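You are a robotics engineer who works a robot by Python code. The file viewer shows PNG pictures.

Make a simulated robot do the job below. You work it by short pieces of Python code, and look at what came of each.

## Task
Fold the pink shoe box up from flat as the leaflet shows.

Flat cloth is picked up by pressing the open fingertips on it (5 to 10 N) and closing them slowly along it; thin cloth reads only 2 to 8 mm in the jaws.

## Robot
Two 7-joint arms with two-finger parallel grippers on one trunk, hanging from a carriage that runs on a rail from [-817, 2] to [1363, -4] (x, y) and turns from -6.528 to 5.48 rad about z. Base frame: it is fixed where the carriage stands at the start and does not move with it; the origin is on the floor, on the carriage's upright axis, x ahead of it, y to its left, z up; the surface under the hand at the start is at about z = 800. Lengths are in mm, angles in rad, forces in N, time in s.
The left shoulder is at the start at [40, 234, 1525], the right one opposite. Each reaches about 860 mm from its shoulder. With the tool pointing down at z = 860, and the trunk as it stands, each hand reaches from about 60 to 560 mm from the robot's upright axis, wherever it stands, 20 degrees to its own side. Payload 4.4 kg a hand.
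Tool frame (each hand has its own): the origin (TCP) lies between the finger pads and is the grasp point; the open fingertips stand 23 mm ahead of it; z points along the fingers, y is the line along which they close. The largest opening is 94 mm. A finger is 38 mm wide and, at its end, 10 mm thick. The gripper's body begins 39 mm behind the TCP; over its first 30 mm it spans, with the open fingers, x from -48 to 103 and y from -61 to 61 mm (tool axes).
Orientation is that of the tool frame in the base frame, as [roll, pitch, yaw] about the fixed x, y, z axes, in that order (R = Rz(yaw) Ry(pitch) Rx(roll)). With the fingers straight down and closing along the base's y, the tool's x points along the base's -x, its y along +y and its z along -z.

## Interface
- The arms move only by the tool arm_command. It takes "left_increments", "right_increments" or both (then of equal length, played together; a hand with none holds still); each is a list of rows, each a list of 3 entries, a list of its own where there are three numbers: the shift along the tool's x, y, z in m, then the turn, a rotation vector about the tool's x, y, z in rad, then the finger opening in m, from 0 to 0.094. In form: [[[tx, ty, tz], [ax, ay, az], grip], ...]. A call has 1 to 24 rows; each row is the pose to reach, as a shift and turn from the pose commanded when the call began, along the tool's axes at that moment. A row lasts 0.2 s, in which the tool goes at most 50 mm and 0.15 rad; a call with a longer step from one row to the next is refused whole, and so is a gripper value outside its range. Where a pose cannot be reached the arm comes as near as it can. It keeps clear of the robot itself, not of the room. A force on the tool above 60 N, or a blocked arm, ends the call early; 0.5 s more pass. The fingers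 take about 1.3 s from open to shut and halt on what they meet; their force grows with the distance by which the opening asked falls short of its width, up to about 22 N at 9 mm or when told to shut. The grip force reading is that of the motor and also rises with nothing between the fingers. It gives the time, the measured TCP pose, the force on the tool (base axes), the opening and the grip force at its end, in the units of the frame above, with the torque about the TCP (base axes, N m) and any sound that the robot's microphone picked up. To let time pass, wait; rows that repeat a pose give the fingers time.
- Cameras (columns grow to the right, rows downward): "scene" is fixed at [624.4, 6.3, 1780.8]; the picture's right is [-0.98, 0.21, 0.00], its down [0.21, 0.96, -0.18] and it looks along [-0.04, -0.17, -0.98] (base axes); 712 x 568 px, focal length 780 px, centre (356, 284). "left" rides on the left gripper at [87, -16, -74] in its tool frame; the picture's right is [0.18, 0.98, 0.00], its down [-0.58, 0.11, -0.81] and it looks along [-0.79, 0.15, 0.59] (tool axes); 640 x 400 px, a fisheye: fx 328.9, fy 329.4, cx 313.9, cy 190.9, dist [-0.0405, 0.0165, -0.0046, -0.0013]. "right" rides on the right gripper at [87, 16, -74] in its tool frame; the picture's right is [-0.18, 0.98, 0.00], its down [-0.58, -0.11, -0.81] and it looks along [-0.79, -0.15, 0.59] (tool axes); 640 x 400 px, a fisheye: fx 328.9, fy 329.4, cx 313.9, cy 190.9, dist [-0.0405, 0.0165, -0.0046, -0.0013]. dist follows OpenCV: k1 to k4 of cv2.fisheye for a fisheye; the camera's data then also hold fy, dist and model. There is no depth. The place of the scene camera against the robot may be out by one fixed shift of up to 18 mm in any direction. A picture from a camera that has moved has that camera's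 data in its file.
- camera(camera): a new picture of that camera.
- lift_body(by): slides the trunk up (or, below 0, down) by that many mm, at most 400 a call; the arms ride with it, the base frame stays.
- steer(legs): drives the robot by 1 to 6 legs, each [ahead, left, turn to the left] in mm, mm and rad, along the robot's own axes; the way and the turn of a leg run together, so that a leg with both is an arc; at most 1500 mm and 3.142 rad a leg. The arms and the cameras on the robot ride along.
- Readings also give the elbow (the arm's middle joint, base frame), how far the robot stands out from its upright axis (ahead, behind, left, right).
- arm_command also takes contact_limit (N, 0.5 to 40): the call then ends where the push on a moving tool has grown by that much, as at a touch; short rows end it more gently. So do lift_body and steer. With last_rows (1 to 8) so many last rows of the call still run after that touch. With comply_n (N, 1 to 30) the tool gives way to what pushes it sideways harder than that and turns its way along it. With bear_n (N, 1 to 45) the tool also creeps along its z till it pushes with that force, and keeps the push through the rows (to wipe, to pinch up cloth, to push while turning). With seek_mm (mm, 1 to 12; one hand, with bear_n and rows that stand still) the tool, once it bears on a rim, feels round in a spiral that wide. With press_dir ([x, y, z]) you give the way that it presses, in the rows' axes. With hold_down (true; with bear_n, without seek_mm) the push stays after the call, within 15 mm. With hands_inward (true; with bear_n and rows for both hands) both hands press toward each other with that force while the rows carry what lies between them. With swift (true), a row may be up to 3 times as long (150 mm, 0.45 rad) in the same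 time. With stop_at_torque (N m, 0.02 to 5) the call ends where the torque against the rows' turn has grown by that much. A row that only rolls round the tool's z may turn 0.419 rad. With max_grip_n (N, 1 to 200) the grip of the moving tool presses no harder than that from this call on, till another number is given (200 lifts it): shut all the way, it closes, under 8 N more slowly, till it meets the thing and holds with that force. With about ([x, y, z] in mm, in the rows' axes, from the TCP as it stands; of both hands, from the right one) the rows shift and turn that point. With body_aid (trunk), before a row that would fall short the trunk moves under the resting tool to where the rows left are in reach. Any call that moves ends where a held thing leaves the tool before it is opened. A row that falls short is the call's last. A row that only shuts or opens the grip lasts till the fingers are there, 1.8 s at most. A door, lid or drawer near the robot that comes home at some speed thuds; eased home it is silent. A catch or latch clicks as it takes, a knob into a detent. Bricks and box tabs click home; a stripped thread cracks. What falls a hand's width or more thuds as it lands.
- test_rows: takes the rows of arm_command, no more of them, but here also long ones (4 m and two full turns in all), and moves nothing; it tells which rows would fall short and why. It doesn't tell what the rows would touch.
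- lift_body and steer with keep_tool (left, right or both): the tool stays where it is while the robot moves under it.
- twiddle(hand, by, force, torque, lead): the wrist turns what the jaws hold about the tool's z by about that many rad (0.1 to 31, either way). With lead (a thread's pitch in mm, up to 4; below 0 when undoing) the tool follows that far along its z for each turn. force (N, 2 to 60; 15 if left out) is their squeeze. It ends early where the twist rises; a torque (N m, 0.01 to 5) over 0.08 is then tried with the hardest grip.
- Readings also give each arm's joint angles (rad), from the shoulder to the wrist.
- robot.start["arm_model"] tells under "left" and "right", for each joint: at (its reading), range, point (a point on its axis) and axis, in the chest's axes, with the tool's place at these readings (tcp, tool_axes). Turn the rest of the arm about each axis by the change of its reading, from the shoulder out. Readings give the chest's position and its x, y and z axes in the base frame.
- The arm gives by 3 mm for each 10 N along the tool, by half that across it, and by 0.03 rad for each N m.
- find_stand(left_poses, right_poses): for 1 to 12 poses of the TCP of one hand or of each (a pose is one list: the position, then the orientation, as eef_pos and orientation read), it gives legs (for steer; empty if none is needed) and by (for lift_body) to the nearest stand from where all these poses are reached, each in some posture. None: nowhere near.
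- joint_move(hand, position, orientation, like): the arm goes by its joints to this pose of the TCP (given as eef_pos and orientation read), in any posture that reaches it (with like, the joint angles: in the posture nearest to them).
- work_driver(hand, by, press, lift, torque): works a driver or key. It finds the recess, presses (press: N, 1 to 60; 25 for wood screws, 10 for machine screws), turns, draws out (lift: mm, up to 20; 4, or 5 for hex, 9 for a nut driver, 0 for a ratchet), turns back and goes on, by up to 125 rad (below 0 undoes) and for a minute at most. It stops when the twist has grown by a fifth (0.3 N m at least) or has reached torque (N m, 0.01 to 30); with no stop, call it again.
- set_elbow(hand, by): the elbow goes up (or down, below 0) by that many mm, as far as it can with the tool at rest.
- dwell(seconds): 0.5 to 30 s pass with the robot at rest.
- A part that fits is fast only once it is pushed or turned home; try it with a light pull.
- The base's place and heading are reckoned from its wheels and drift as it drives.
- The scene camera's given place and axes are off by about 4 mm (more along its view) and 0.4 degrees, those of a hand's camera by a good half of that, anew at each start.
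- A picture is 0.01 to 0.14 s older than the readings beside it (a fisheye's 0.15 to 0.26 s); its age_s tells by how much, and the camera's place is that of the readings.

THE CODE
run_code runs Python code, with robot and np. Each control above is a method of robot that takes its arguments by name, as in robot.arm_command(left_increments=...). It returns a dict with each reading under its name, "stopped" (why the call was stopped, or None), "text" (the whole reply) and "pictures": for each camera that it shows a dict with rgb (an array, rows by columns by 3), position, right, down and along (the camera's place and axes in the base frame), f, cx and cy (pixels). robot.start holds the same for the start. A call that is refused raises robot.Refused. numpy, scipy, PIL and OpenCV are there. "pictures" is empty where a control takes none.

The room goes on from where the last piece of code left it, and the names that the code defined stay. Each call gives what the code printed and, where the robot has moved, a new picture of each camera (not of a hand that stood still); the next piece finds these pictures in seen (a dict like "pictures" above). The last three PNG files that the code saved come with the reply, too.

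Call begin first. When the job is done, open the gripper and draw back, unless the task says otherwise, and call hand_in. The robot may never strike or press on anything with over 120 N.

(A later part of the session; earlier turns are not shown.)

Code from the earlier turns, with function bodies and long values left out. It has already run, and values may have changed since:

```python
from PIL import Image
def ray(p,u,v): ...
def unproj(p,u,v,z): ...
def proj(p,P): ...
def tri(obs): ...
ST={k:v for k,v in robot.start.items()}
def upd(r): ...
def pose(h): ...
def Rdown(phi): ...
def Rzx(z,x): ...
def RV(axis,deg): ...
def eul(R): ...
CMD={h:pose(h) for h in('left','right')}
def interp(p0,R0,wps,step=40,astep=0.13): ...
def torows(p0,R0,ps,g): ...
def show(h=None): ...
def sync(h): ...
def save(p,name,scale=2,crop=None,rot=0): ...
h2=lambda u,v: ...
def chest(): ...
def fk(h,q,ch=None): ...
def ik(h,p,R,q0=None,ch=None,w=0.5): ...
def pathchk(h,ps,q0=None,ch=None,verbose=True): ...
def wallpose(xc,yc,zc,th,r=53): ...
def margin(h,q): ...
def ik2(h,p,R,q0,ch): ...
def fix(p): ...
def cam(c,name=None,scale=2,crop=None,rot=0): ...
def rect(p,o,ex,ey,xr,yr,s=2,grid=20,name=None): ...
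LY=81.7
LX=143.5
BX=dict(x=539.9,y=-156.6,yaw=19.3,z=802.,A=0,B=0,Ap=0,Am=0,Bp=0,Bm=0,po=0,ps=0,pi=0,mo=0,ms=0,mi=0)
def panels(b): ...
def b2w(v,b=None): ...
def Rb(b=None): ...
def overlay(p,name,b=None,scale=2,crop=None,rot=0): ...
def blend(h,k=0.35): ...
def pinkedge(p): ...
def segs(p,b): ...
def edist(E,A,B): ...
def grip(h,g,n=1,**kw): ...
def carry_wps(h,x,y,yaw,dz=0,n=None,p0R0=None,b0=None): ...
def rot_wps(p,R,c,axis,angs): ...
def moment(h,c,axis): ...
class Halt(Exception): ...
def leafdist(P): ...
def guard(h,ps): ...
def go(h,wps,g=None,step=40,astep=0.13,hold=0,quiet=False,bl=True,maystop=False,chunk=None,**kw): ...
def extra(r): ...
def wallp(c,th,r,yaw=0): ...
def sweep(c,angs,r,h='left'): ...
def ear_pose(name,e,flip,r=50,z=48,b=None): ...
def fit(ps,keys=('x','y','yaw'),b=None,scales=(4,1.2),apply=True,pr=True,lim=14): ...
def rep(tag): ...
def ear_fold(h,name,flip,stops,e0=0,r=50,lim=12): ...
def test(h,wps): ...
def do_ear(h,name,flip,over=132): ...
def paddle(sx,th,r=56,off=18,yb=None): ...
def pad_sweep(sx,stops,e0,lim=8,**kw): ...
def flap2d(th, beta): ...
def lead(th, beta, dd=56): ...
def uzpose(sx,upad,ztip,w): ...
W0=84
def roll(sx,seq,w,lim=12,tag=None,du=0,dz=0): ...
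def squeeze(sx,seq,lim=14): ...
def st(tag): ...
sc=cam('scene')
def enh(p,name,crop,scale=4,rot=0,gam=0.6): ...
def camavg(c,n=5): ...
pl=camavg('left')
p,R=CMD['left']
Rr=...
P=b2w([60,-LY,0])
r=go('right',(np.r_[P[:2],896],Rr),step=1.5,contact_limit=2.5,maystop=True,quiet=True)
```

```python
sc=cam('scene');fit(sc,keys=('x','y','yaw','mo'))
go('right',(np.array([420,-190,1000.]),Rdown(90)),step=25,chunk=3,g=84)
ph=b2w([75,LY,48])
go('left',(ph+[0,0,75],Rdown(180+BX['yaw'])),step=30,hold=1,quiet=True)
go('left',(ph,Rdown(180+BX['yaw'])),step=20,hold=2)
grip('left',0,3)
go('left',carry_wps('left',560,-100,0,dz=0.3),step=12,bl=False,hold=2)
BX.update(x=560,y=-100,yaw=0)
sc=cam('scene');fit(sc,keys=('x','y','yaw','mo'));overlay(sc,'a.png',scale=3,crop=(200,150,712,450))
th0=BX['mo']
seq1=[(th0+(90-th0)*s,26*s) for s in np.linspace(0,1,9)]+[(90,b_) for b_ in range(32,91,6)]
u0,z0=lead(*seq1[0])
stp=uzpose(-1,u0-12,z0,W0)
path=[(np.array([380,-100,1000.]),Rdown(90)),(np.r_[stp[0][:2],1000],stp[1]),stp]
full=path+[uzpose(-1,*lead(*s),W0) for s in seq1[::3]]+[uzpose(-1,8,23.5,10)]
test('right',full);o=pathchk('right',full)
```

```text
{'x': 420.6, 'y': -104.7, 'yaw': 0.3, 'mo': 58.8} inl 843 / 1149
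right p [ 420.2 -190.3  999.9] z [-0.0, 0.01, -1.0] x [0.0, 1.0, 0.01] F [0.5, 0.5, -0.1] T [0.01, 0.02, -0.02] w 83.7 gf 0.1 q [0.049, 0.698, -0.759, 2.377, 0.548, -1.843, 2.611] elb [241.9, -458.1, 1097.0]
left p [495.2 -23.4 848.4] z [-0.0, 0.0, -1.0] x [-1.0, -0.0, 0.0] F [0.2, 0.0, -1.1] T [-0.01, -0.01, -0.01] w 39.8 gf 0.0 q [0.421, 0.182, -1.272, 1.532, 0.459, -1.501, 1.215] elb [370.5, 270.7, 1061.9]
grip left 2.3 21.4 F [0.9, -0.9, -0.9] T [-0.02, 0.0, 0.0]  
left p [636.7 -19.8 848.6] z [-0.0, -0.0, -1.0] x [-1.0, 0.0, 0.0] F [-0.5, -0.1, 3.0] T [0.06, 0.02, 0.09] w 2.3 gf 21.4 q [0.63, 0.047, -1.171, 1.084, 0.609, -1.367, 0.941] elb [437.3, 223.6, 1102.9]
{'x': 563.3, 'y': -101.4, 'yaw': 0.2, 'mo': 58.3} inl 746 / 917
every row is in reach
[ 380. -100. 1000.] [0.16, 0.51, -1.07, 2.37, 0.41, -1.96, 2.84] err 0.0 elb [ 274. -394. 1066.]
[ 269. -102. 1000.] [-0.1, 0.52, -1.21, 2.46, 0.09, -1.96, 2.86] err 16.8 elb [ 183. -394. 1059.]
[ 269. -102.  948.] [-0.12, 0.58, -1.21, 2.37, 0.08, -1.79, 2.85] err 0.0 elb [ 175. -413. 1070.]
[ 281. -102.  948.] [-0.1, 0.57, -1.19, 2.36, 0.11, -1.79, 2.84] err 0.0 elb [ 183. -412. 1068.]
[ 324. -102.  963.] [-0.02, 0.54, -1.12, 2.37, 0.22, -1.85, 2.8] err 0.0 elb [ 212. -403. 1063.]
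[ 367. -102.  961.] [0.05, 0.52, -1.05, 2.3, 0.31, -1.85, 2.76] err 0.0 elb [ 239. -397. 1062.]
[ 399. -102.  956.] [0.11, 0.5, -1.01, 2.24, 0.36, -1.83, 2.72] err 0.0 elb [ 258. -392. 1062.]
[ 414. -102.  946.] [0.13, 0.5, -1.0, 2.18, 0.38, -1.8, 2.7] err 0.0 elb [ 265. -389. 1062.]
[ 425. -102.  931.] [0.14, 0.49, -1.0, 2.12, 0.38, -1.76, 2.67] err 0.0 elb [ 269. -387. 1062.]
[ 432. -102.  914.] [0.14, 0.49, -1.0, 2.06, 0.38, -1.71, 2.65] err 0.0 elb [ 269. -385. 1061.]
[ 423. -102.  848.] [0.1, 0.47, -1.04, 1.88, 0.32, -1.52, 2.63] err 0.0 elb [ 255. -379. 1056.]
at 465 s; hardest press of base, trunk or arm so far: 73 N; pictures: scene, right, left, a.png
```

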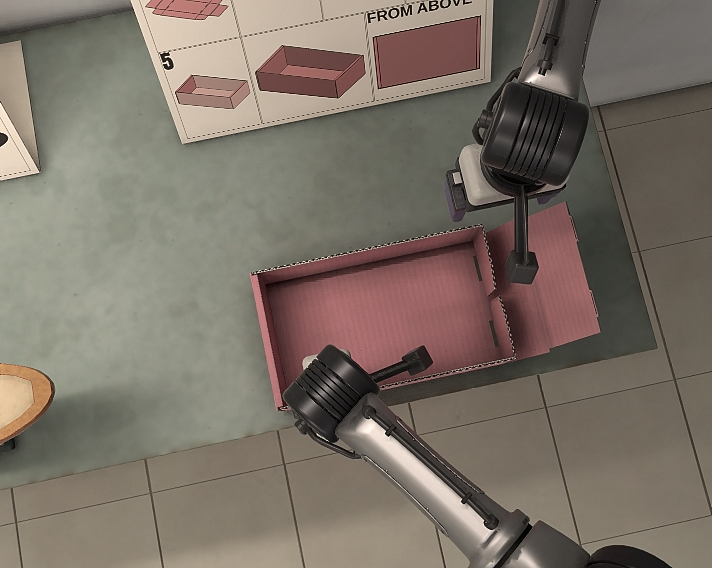

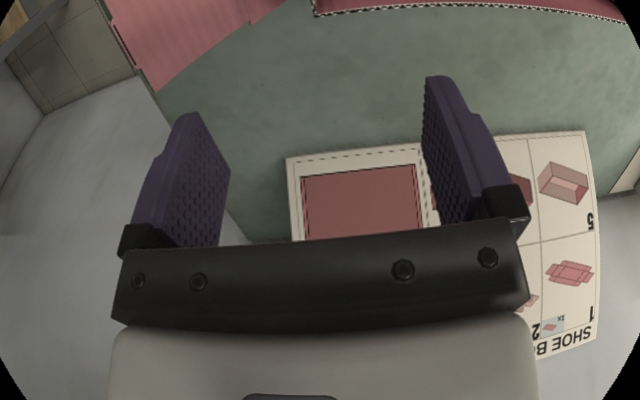

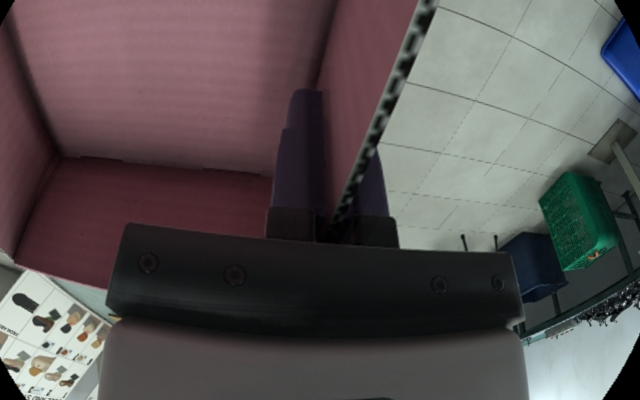

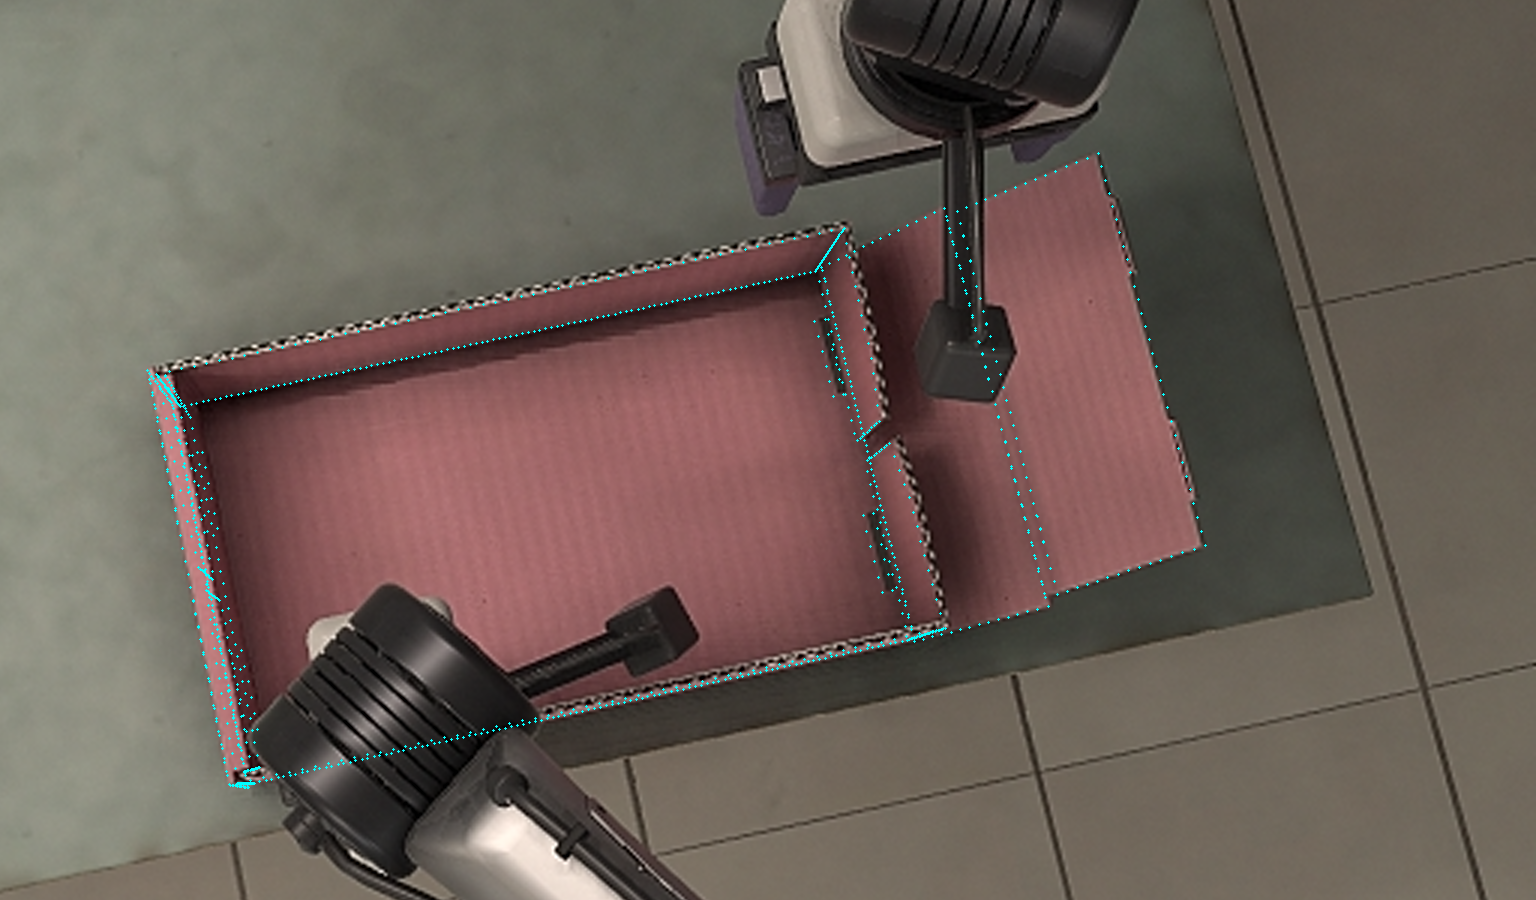

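```python
PHI=270
def uzpose(sx,upad,ztip,w):
    uT=upad-w/2
    return b2w([sx*(LX-uT),0,ztip+23]),Rdown(PHI+BX['yaw'])
go('right',(np.array([400,-110,990.]),Rdown(130)),step=25,chunk=3)
r=upd(robot.lift_body(by=40,keep_tool='both'));print(r['stopped'],extra(r));sync('left');sync('right');show()
fit(cam('scene'),keys=('x','y','yaw','mo'))
stp=uzpose(-1,u0-12,z0,W0)
path=[(np.array([390,-100,986.]),Rdown(180)),(np.array([380,-100,986.]),Rdown(225)),(np.array([370,-100,986.]),Rdown(270)),(np.r_[stp[0][:2],986],stp[1]),stp]
full=path+[uzpose(-1,*lead(*s),W0) for s in seq1[::3]]+[uzpose(-1,8,23.5,10)]
test('right',full);o=pathchk('right',full)
```

```text
right p [ 402.2 -109.5  990.8] z [0.0, -0.0, -1.0] x [-0.64, 0.77, -0.0] F [-0.4, -0.7, 0.0] T [-0.01, 0.01, 0.0] w 83.7 gf 0.0 q [0.239, 0.562, -1.101, 2.325, 0.485, -1.885, 2.164] elb [297.8, -411.9, 1084.4]
None 
left p [637.  -19.7 848.6] z [-0.0, -0.0, -1.0] x [-1.0, 0.0, 0.0] F [0.4, -0.7, 4.7] T [0.04, 0.04, 0.04] w 2.3 gf 22.0 q [0.627, -0.007, -1.199, 0.902, 0.618, -1.237, 0.892] elb [435.1, 200.4, 1143.1]
right p [ 402.5 -109.3  990.4] z [-0.0, -0.0, -1.0] x [-0.64, 0.77, 0.0] F [-0.1, -0.1, 0.5] T [-0.02, 0.02, -0.06] w 83.7 gf 0.0 q [0.215, 0.574, -1.138, 2.224, 0.436, -1.759, 2.138] elb [288.4, -414.3, 1121.5]
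{'x': 563.2, 'y': -101.0, 'yaw': 0.0, 'mo': 58.4} inl 660 / 833
every row is in reach
[ 390. -100.  986.] [0.41, 0.61, -1.4, 2.22, 0.5, -1.67, 1.46] err 0.0 elb [ 339. -423. 1144.]
[ 380. -100.  986.] [0.59, 0.62, -1.62, 2.23, 0.55, -1.59, 0.84] err 0.0 elb [ 382. -426. 1170.]
[ 370. -100.  986.] [0.77, 0.59, -1.85, 2.25, 0.59, -1.5, 0.23] err 0.0 elb [ 426. -418. 1198.]
[ 269. -101.  986.] [0.59, 0.56, -1.98, 2.36, 0.35, -1.63, 0.39] err 0.0 elb [ 382. -408. 1157.]
[ 269. -101.  948.] [0.57, 0.55, -2.0, 2.25, 0.32, -1.53, 0.36] err 0.0 elb [ 375. -408. 1152.]
[ 281. -101.  948.] [0.59, 0.56, -1.98, 2.24, 0.34, -1.52, 0.35] err 0.0 elb [ 381. -409. 1157.]
[ 324. -101.  963.] [0.68, 0.58, -1.92, 2.25, 0.46, -1.5, 0.29] err 0.0 elb [ 403. -414. 1176.]
[ 367. -101.  961.] [0.74, 0.58, -1.87, 2.19, 0.55, -1.44, 0.22] err 0.0 elb [ 420. -417. 1191.]
[ 399. -101.  956.] [0.78, 0.58, -1.85, 2.12, 0.62, -1.4, 0.16] err 0.0 elb [ 430. -416. 1200.]
[ 414. -101.  946.] [0.79, 0.58, -1.84, 2.07, 0.64, -1.36, 0.12] err 0.0 elb [ 433. -414. 1201.]
[ 425. -101.  931.] [0.78, 0.57, -1.84, 2.0, 0.64, -1.32, 0.09] err 0.0 elb [ 434. -410. 1199.]
[ 432. -101.  914.] [0.77, 0.55, -1.84, 1.94, 0.64, -1.28, 0.06] err 0.0 elb [ 433. -406. 1194.]
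[ 423. -101.  848.] [0.69, 0.5, -1.87, 1.74, 0.58, -1.14, 0.04] err 0.0 elb [ 416. -387. 1169.]
at 469 s; hardest press of base, trunk or arm so far: 73 N; pictures: scene, right
```

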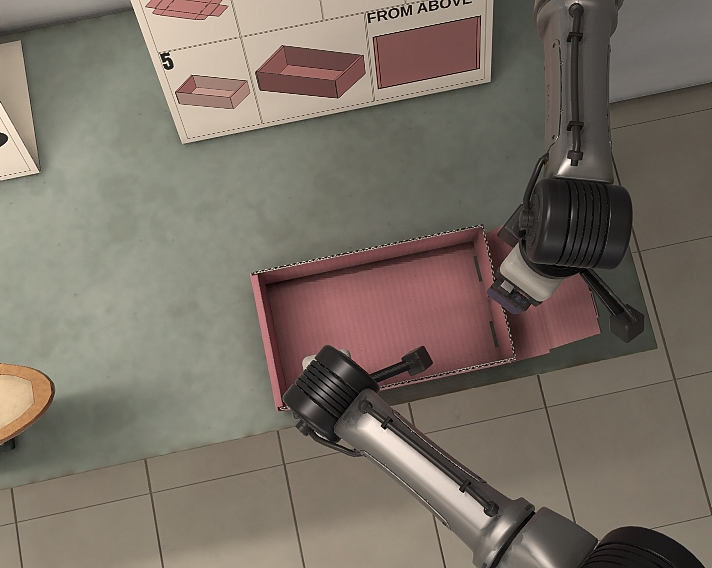

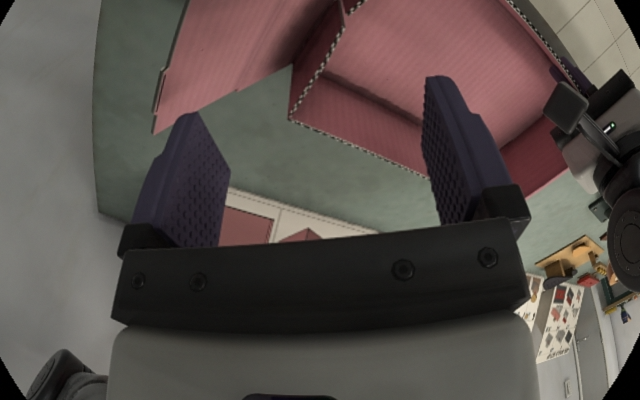

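```python
go('right',path,g=W0,step=25,chunk=4,hold=2)
pr=cam('right');overlay(pr,'a.png',rot=180)
roll(-1,seq1[:5],W0)
roll(-1,seq1[5:9],W0)
BX.update(mo=90,ms=13,mi=13);pr=cam('right');overlay(pr,'b.png',rot=180)
roll(-1,[(90,b_) for b_ in range(32,63,6)],W0)
BX.update(mo=90,ms=31,mi=31);pr=cam('right');overlay(pr,'c.png',rot=180)
```

```text
right p [ 269.3 -101.8  948.3] z [0.0, -0.0, -1.0] x [0.01, -1.0, 0.0] F [-0.5, -0.7, 0.3] T [-0.01, 0.02, -0.02] w 83.7 gf 0.0 q [0.574, 0.557, -1.998, 2.253, 0.316, -1.531, 0.358] elb [375.6, -411.8, 1151.0]
[74. 13.] R [ 337.8 -102.3  963.2] [-0.4, -0.3, 0.9] [-0.01, -0.02, 0.03] L [636.8 -19.7 848.6] [1.6, -0.2, 3.4] [0.0, 0.03, 0.03] elb [413.2, -416.6, 1181.9]
[90. 26.] R [ 392.  -102.   959.4] [-2.6, -0.3, -0.9] [0.01, 0.11, -0.08] L [636.9 -19.7 848.6] [1.4, 0.3, 4.2] [-0.07, 0.01, 0.09] elb [427.5, -416.1, 1195.4]
[90 62] R [ 421.5 -101.6  937.4] [-1.9, 1.2, -0.3] [0.01, 0.01, 0.01] L [636.4 -19.3 848.5] [2.0, 0.1, 4.5] [-0.01, 0.04, 0.13] elb [438.4, -411.8, 1200.7]
at 488 s; hardest press of base, trunk or arm so far: 73 N; pictures: scene, right, a.png, b.png, c.png
```

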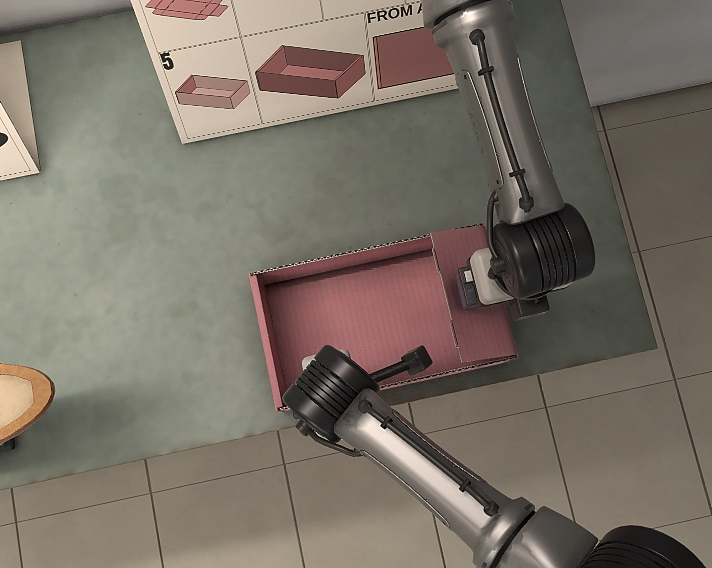

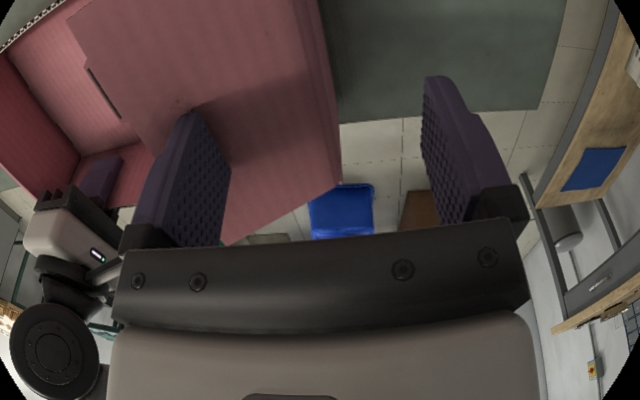

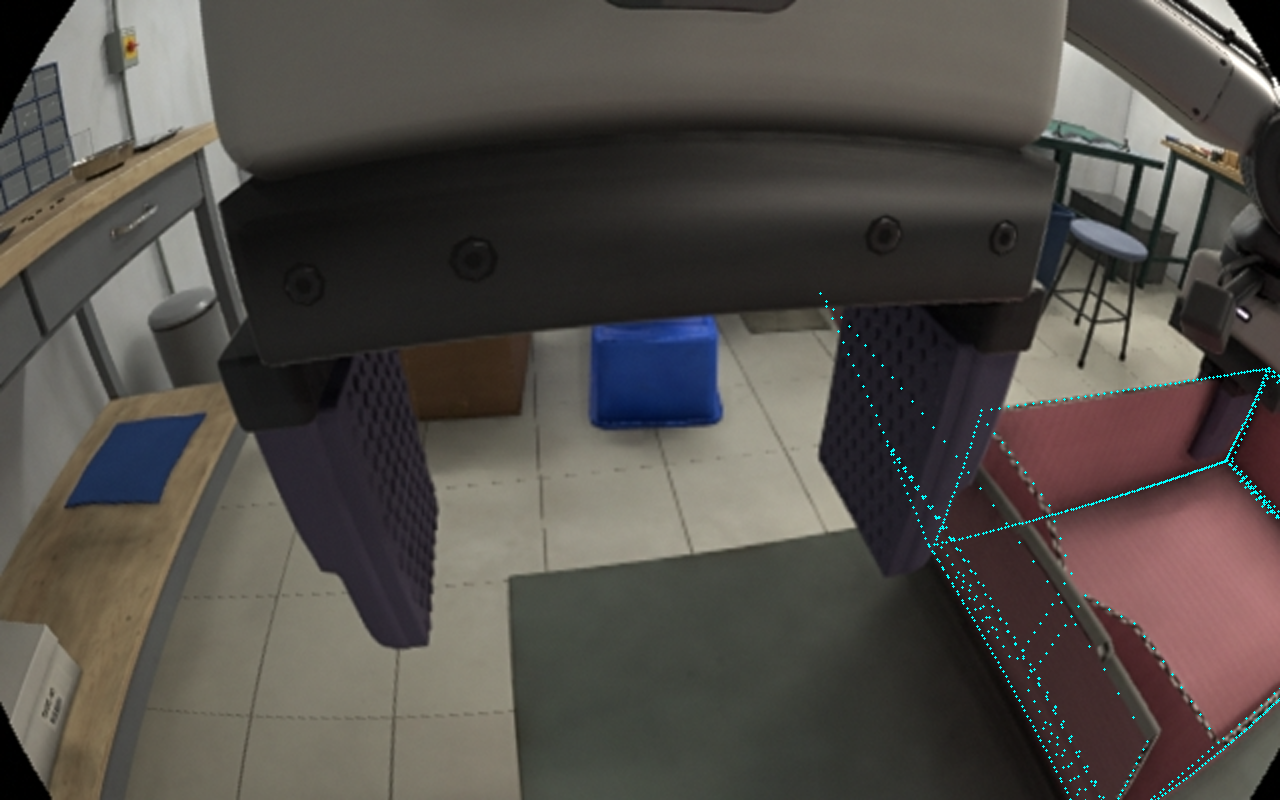

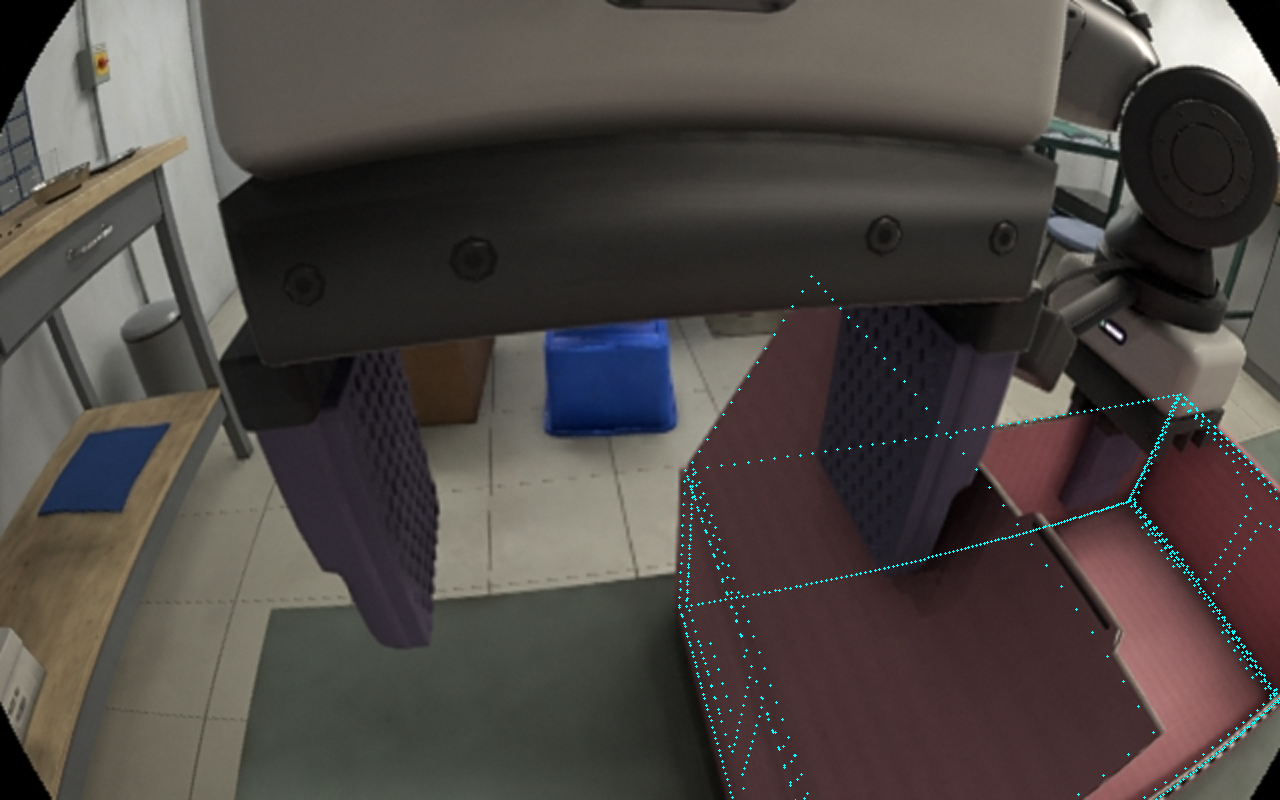

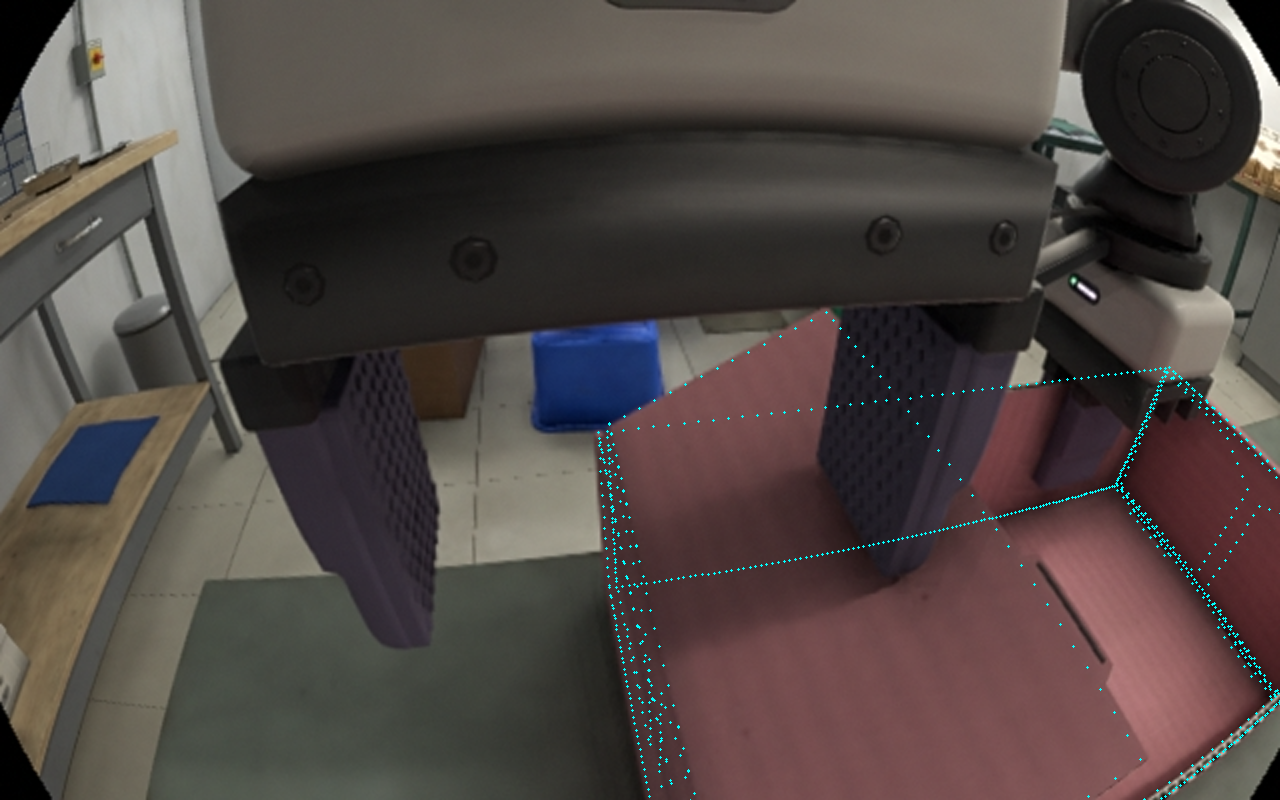

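```python
roll(-1,[(90,b_) for b_ in (68,74,80,86)],W0)
roll(-1,[(90,b_) for b_ in (96,102)],W0,lim=7)
roll(-1,[(90,b_) for b_ in (108,114)],W0,lim=7)
BX.update(ms=57,mi=57);pr=cam('right');overlay(pr,'a.png',rot=180)
squeeze(-1,[(120,70),(126,60),(132,53),(141,46),(150,39),(159,31)],lim=8)
grip('left',14,2)
squeeze(-1,[(165,25)])
pr=cam('right','b.png',rot=180)
```

```text
[90 86] R [ 430.7 -101.4  913.5] [-0.8, -0.2, 2.1] [-0.01, -0.02, -0.02] L [636.4 -19.3 848.5] [1.2, -0.1, 4.0] [-0.02, -0.01, 0.19] elb [432.7, -406.5, 1195.7]
[ 90 102] R [ 436.9 -101.7  899.6] [0.2, 0.1, 2.6] [-0.03, -0.05, -0.01] L [636.4 -19.2 848.5] [0.9, 0.7, 3.5] [-0.03, -0.02, 0.14] elb [434.7, -401.4, 1191.7]
[ 90 114] R [ 435.1 -101.5  886.1] [0.6, -0.3, 2.5] [0.0, -0.05, 0.04] L [636.4 -19.3 848.5] [0.7, 1.1, 4.3] [0.02, -0.03, 0.15] elb [429.1, -396.6, 1186.2]
120 R [ 438.6 -102.1  879.8] [0.8, -1.3, 2.0] [0.02, -0.03, 0.0] L [636.3 -19.3 848.5] [1.3, 1.5, 3.4] [-0.03, -0.04, 0.13] elb [428.7, -395.2, 1183.8]
   w 70.1 gf 0.4
126 R [ 440.5 -102.3  876.1] [2.2, 0.2, 1.8] [0.01, -0.09, -0.01] L [636.  -19.3 848.5] [0.1, -0.5, 4.6] [-0.01, -0.03, 0.09] elb [428.0, -391.2, 1184.3]
   w 60.7 gf 1.0
132 R [ 440.6 -100.2  869.6] [0.7, -0.6, 2.7] [0.0, -0.09, 0.0] L [635.9 -19.4 848.5] [-0.4, 1.0, 5.1] [-0.02, -0.04, -0.01] elb [426.7, -392.2, 1182.9]
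   w 53.5 gf 0.1
141 R [ 438.  -101.7  864.5] [0.3, -0.5, 2.6] [-0.01, -0.09, -0.02] L [636.  -19.4 848.5] [-0.5, 0.8, 4.5] [0.01, 0.01, 0.05] elb [424.0, -392.4, 1178.4]
   w 46.2 gf 1.6
STOP stopped in row 5 (right hand): the held thing left the tool; the commanded pose is now the measured one | 
right p [ 433.7 -101.   858.8] z [0.0, 0.01, -1.0] x [0.01, -1.0, -0.0] F [1.2, 0.0, 0.7] T [0.04, -0.04, 0.0] w 39.7 gf 0.8 q [0.712, 0.508, -1.859, 1.765, 0.6, -1.155, 0.019] elb [421.5, -390.7, 1173.3]
Traceback (most recent call last):
  File "code68", line 6, in <module>
    squeeze(-1,[(120,70),(126,60),(132,53),(141,46),(150,39),(159,31)],lim=8)
    ~~~~~~~^^^^^^^^^^^^^^^^^^^^^^^^^^^^^^^^^^^^^^^^^^^^^^^^^^^^^^^^^^^^^^^^^^
  File "code54", line 5, in squeeze
    r=go('right',uzpose(sx,u,z,w_),g=w_,step=3,bl=False,hold=3,quiet=True)
  File "code23", line 34, in go
    if not maystop: show(h);raise Halt('stopped')
                            ^^^^^^^^^^^^^^^^^^^^^
Halt: stopped
at 499 s; hardest press of base, trunk or arm so far: 73 N; pictures: scene, right, a.png
```

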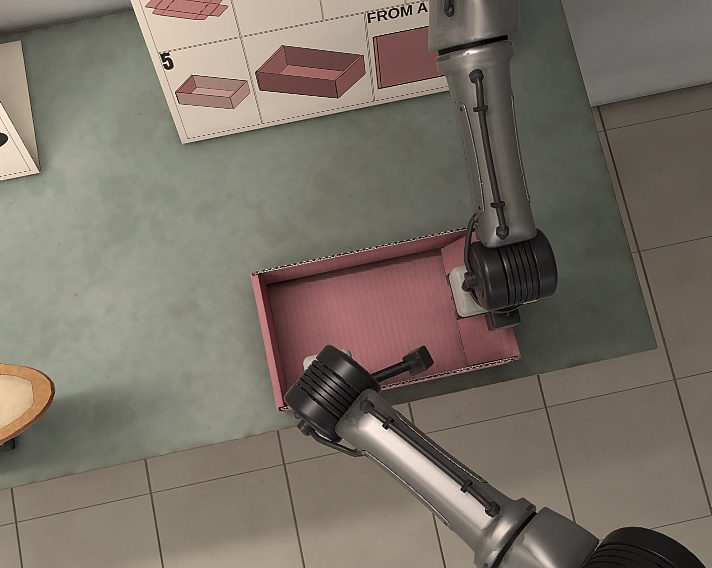

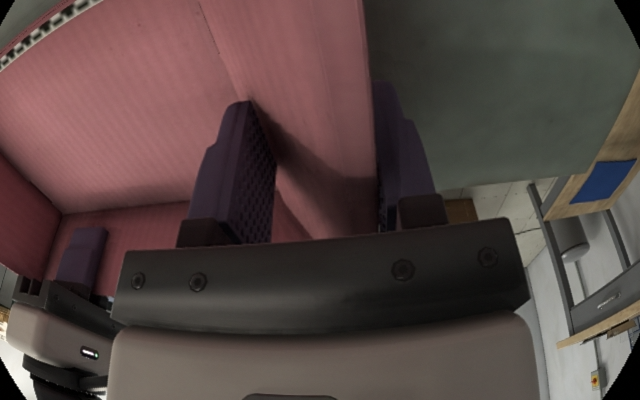

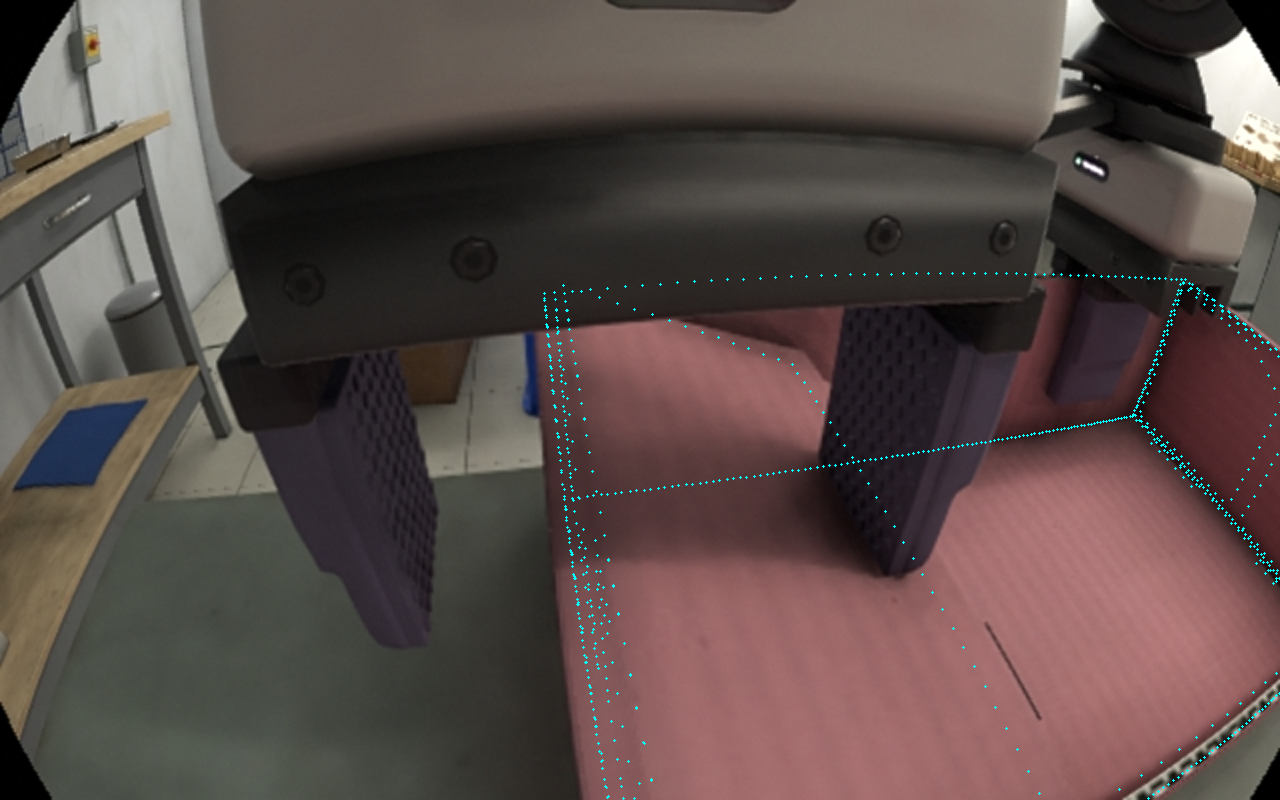

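```python
def squeeze(sx,seq,lim=14):
    for b_,w_ in seq:
        u,z=lead(90,b_)
        r=go('right',uzpose(sx,u,z,w_),g=w_,step=3,bl=False,hold=3,quiet=True,maystop=True)
        rep(b_);print('   w',ST['right_gripper_width'],'gf',ST['right_gripper_force'])
        if r['stopped'] and 'held thing' not in r['stopped']: raise Halt('stop')
        if np.linalg.norm(ST['right_ft_force'])>lim: raise Halt('force')
squeeze(-1,[(159,31)],lim=8)
grip('left',14,2)
squeeze(-1,[(165,25)],lim=8)
pr=cam('right','b.png',rot=180)
```

```text
159 R [ 430.3 -102.2  853.7] [-0.5, 0.4, 3.8] [0.01, 0.0, -0.04] L [634.8 -19.7 848.3] [1.1, -0.6, 0.2] [-0.03, -0.04, 0.06] elb [422.1, -388.8, 1172.5]
   w 31.3 gf 1.8
grip left 14.7 0.1 F [0.2, 0.7, -0.4] T [0.04, -0.02, -0.04]  
165 R [ 429.8 -100.2  851.8] [0.8, -0.6, 4.4] [-0.03, -0.02, 0.01] L [635.6 -19.5 849.6] [0.6, 0.2, 1.2] [-0.01, -0.02, 0.01] elb [419.7, -387.4, 1167.7]
   w 25.8 gf 2.1
at 502 s; hardest press of base, trunk or arm so far: 73 N; pictures: scene, right, left, b.png
```

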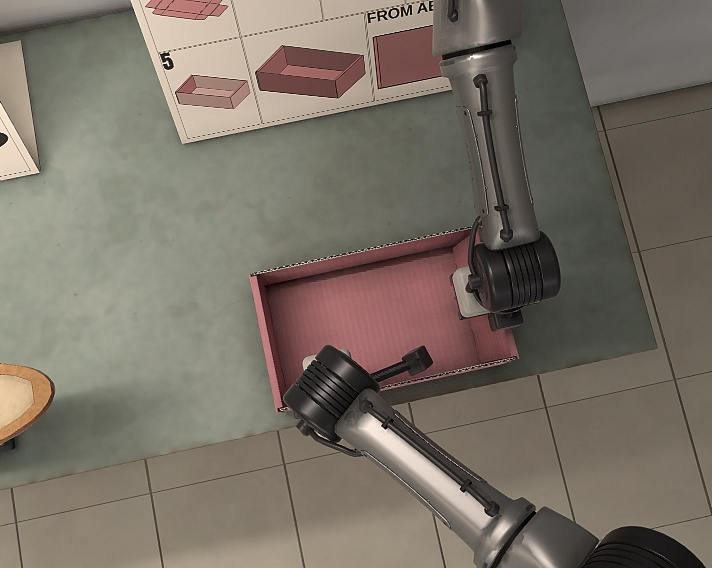

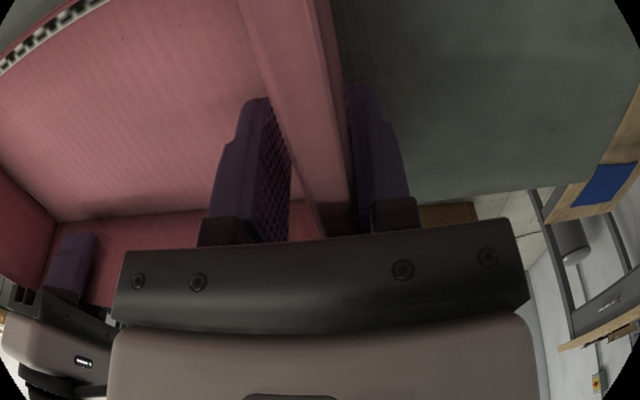

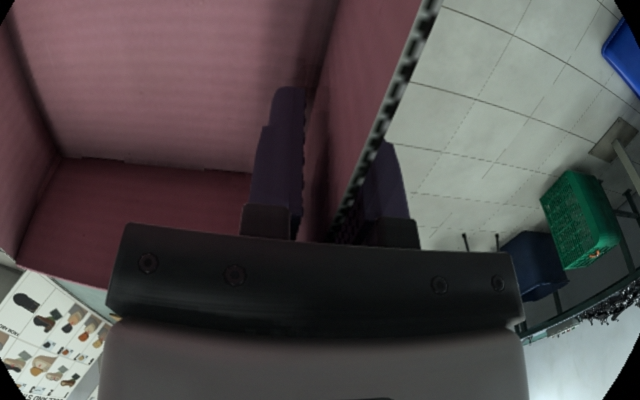

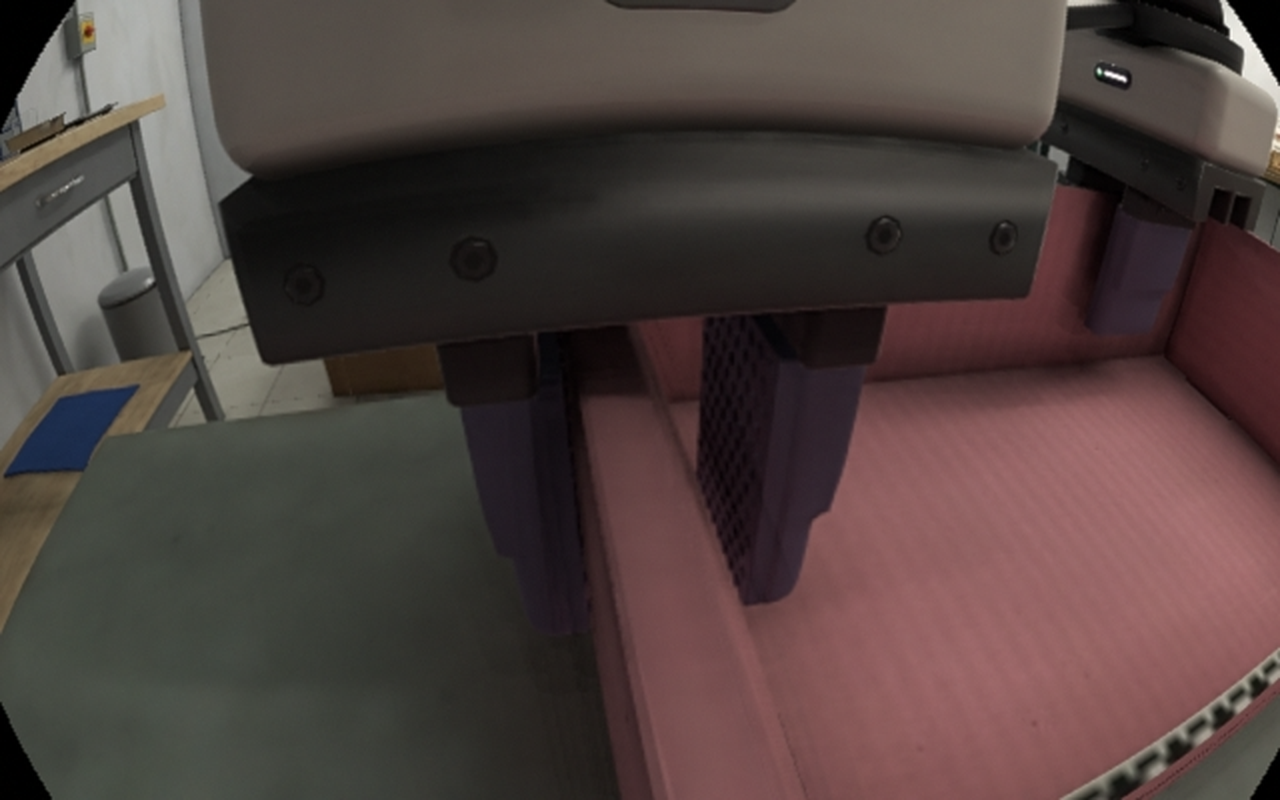

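```python
R0=Rdown(PHI+BX['yaw']);pc=CMD['right'][0].copy()
def gg(p,R,**k):
    r=go('right',(p,R),bl=False,quiet=True,maystop=True,**k)
    if r['stopped'] and 'held thing' not in r['stopped']: raise Halt('stop')
    return r
for i in range(6):
    w_=ST['right_gripper_width']
    p1=b2w([-(LX-(w_/2-2.0)),0,0]);p1[2]=849.0
    if i: gg(CMD['right'][0],R0,g=w_+4.5,hold=2)
    gg(p1,R0,hold=2);st(' open')
    gg(p1,R0,g=0,hold=4);st(' shut')
    if ST['right_gripper_width']<9.4: break
    gg(p1+[0,0,2],RV([0,1,0],-3)@R0,hold=4);st(' rock')
    if ST['right_gripper_width']<9.4: break
pr=cam('right','b.png',rot=180)
```

```text
open [ 429.5 -102.1  851.1] [-2.8, 0.8, 5.2] [0.03, -0.03, -0.04] w 26.6 2.8
 shut [ 430.5 -102.3  850.1] [-0.1, -1.3, 5.5] [-0.04, -0.39, 0.04] w 23.0 20.3
 rock [ 430.2 -101.9  850.4] [-0.7, -0.2, -0.5] [0.05, -0.05, -0.03] w 20.2 19.2
 open [ 427.9 -102.5  848.4] [1.7, -0.6, 1.1] [0.03, -0.03, 0.0] w 25.2 0.4
 shut [ 427.9 -102.5  848.8] [-0.6, 0.4, 1.5] [-0.01, -0.44, 0.01] w 17.8 22.5
 rock [ 427.9 -103.9  849.5] [-0.4, -0.1, 0.3] [-0.05, -0.13, -0.02] w 12.9 21.7
 open [ 423.7 -103.1  848.2] [-0.1, 0.5, 0.4] [0.01, -0.03, -0.04] w 17.3 0.6
 shut [ 423.6 -103.2  848.3] [-1.6, -0.2, 0.5] [0.02, -0.14, 0.08] w 9.3 21.7
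at 514 s; hardest press of base, trunk or arm so far: 73 N; pictures: scene, right, b.png
```

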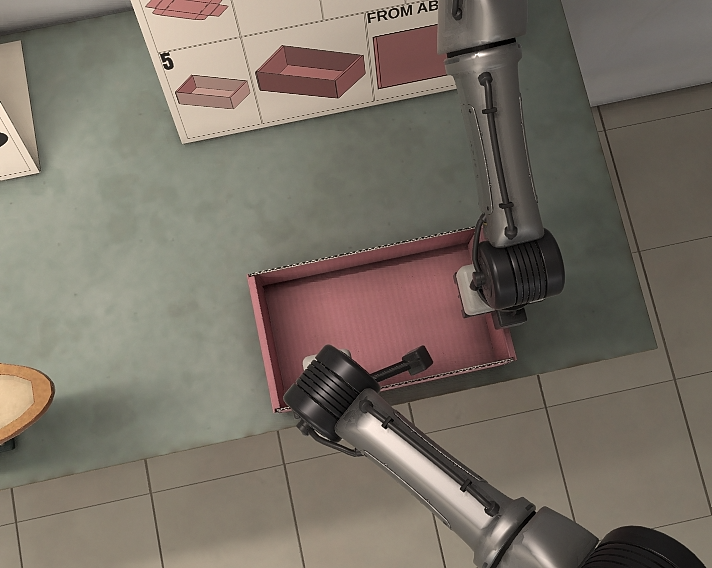

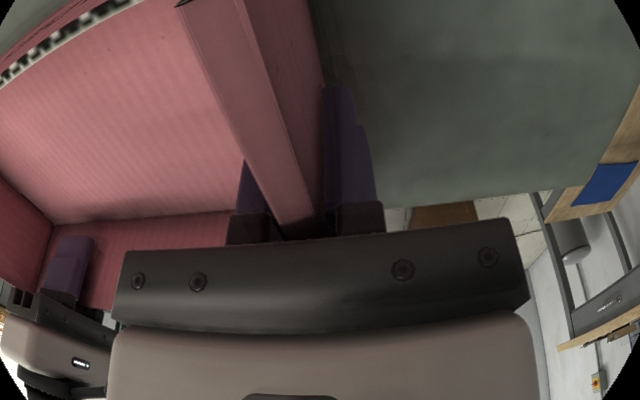

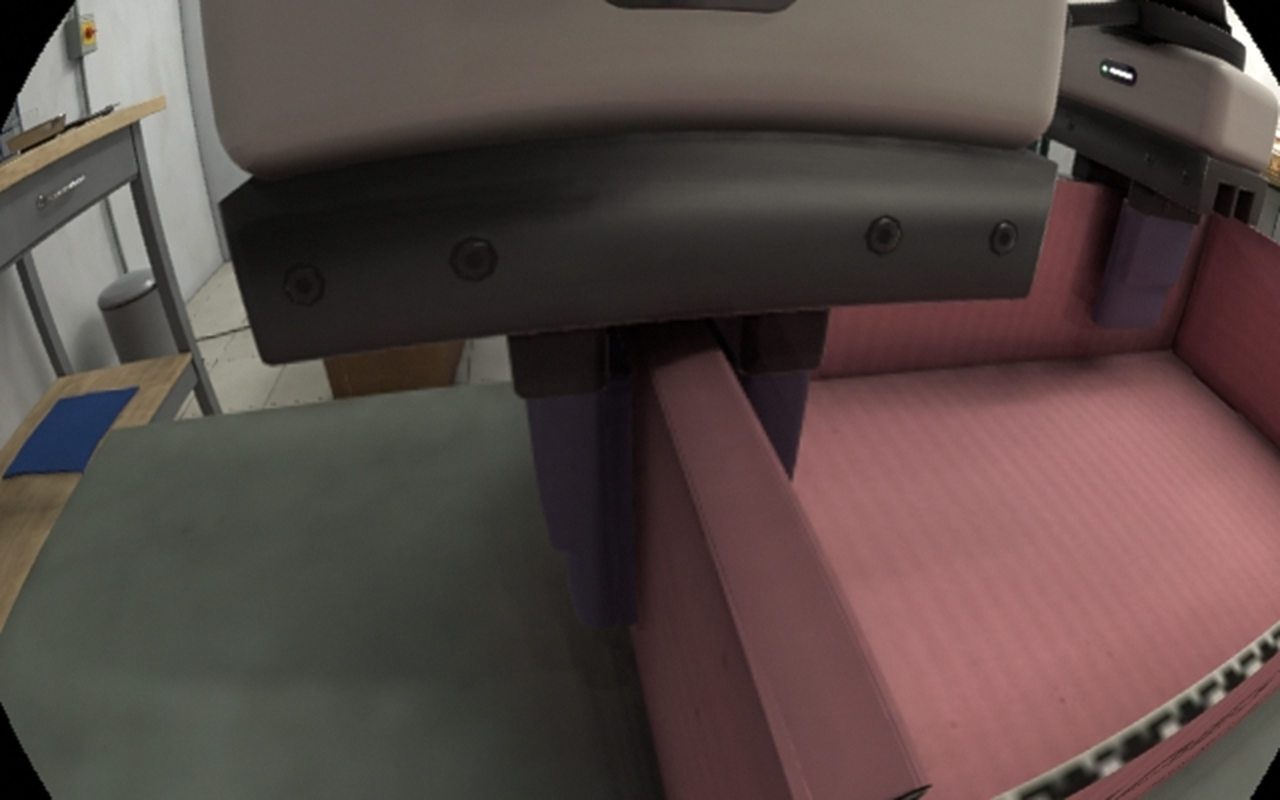

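```python
for a,dz in((-3,2),(0,0),(2,0),(0,0)):
    gg(p1+[0,0,dz],RV([0,1,0],a)@R0,hold=4);st(a)
grip('right',13,3);grip('right',30,3)
p,R=CMD['right']
go('right',(p+[0,0,80],R),step=25,quiet=True)
BX.update(mo=90,ms=90,mi=90)
sc=cam('scene');fit(sc)
for yb in(-43,43):
    P=b2w([-(LX-3.5),yb,0]);Rr=Rdown(PHI+BX['yaw'])
    go('right',(np.r_[P[:2],930],Rr),g=0,step=25,hold=5,quiet=True)
    go('right',(np.r_[P[:2],915],Rr),step=8,hold=1,quiet=True)
    r=go('right',(np.r_[P[:2],898],Rr),step=1.5,contact_limit=2.5,maystop=True,quiet=True);st('touch')
    r=go('right',CMD['right'],bear_n=8,hold=8,bl=False,quiet=True);st('press');print(ST['right_mean force'])
    go('right',(np.r_[P[:2],928],Rr),step=15,quiet=True)
```

```text
-3 [ 423.5 -102.4  849.2] [-0.8, -0.1, -3.0] [-0.12, 0.44, -0.01] w 8.7 22.3
0 [ 423.4 -101.8  848.6] [-0.3, -0.1, 0.2] [0.02, 0.06, 0.01] w 8.7 22.0
2 [ 424.  -102.1  849.3] [-0.2, -1.0, 2.4] [-0.01, -0.47, 0.02] w 8.7 21.9
0 [ 423.5 -102.2  848.3] [0.3, -0.3, 0.0] [0.05, 0.05, 0.01] w 8.7 22.6
grip right 12.8 0.0 F [-0.5, 0.5, 0.7] T [0.04, -0.01, -0.03]  
grip right 29.7 0.2 F [0.3, -0.5, -0.7] T [-0.04, 0.02, 0.0]  
{'x': 566.2, 'y': -99.6, 'yaw': 0.3} inl 483 / 647
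STOP stopped in row 9 (right hand): the force on the tool changed by as much as was asked; the commanded pose now l | heard: click, click
touch [ 427.  -142.6  905.5] [-0.7, 0.0, 0.2] [0.06, 0.01, 0.03] w 0.0 17.3
press [ 427.1 -142.6  905. ] [-0.8, -0.4, 6.6] [-0.11, 0.03, 0.01] w 0.0 18.0
[-0.27, -0.78, 7.43]
STOP stopped in row 9 (right hand): the force on the tool changed by as much as was asked; the commanded pose now l | 
touch [426.1 -57.8 904.5] [-0.5, -0.6, 0.5] [0.02, 0.04, 0.03] w 0.0 17.3
press [426.5 -57.9 906.3] [0.3, -0.6, 7.9] [-0.15, 0.0, -0.01] w 0.0 17.4
[-0.18, -0.88, 7.4]
at 538 s; hardest press of base, trunk or arm so far: 73 N; pictures: scene, right
```

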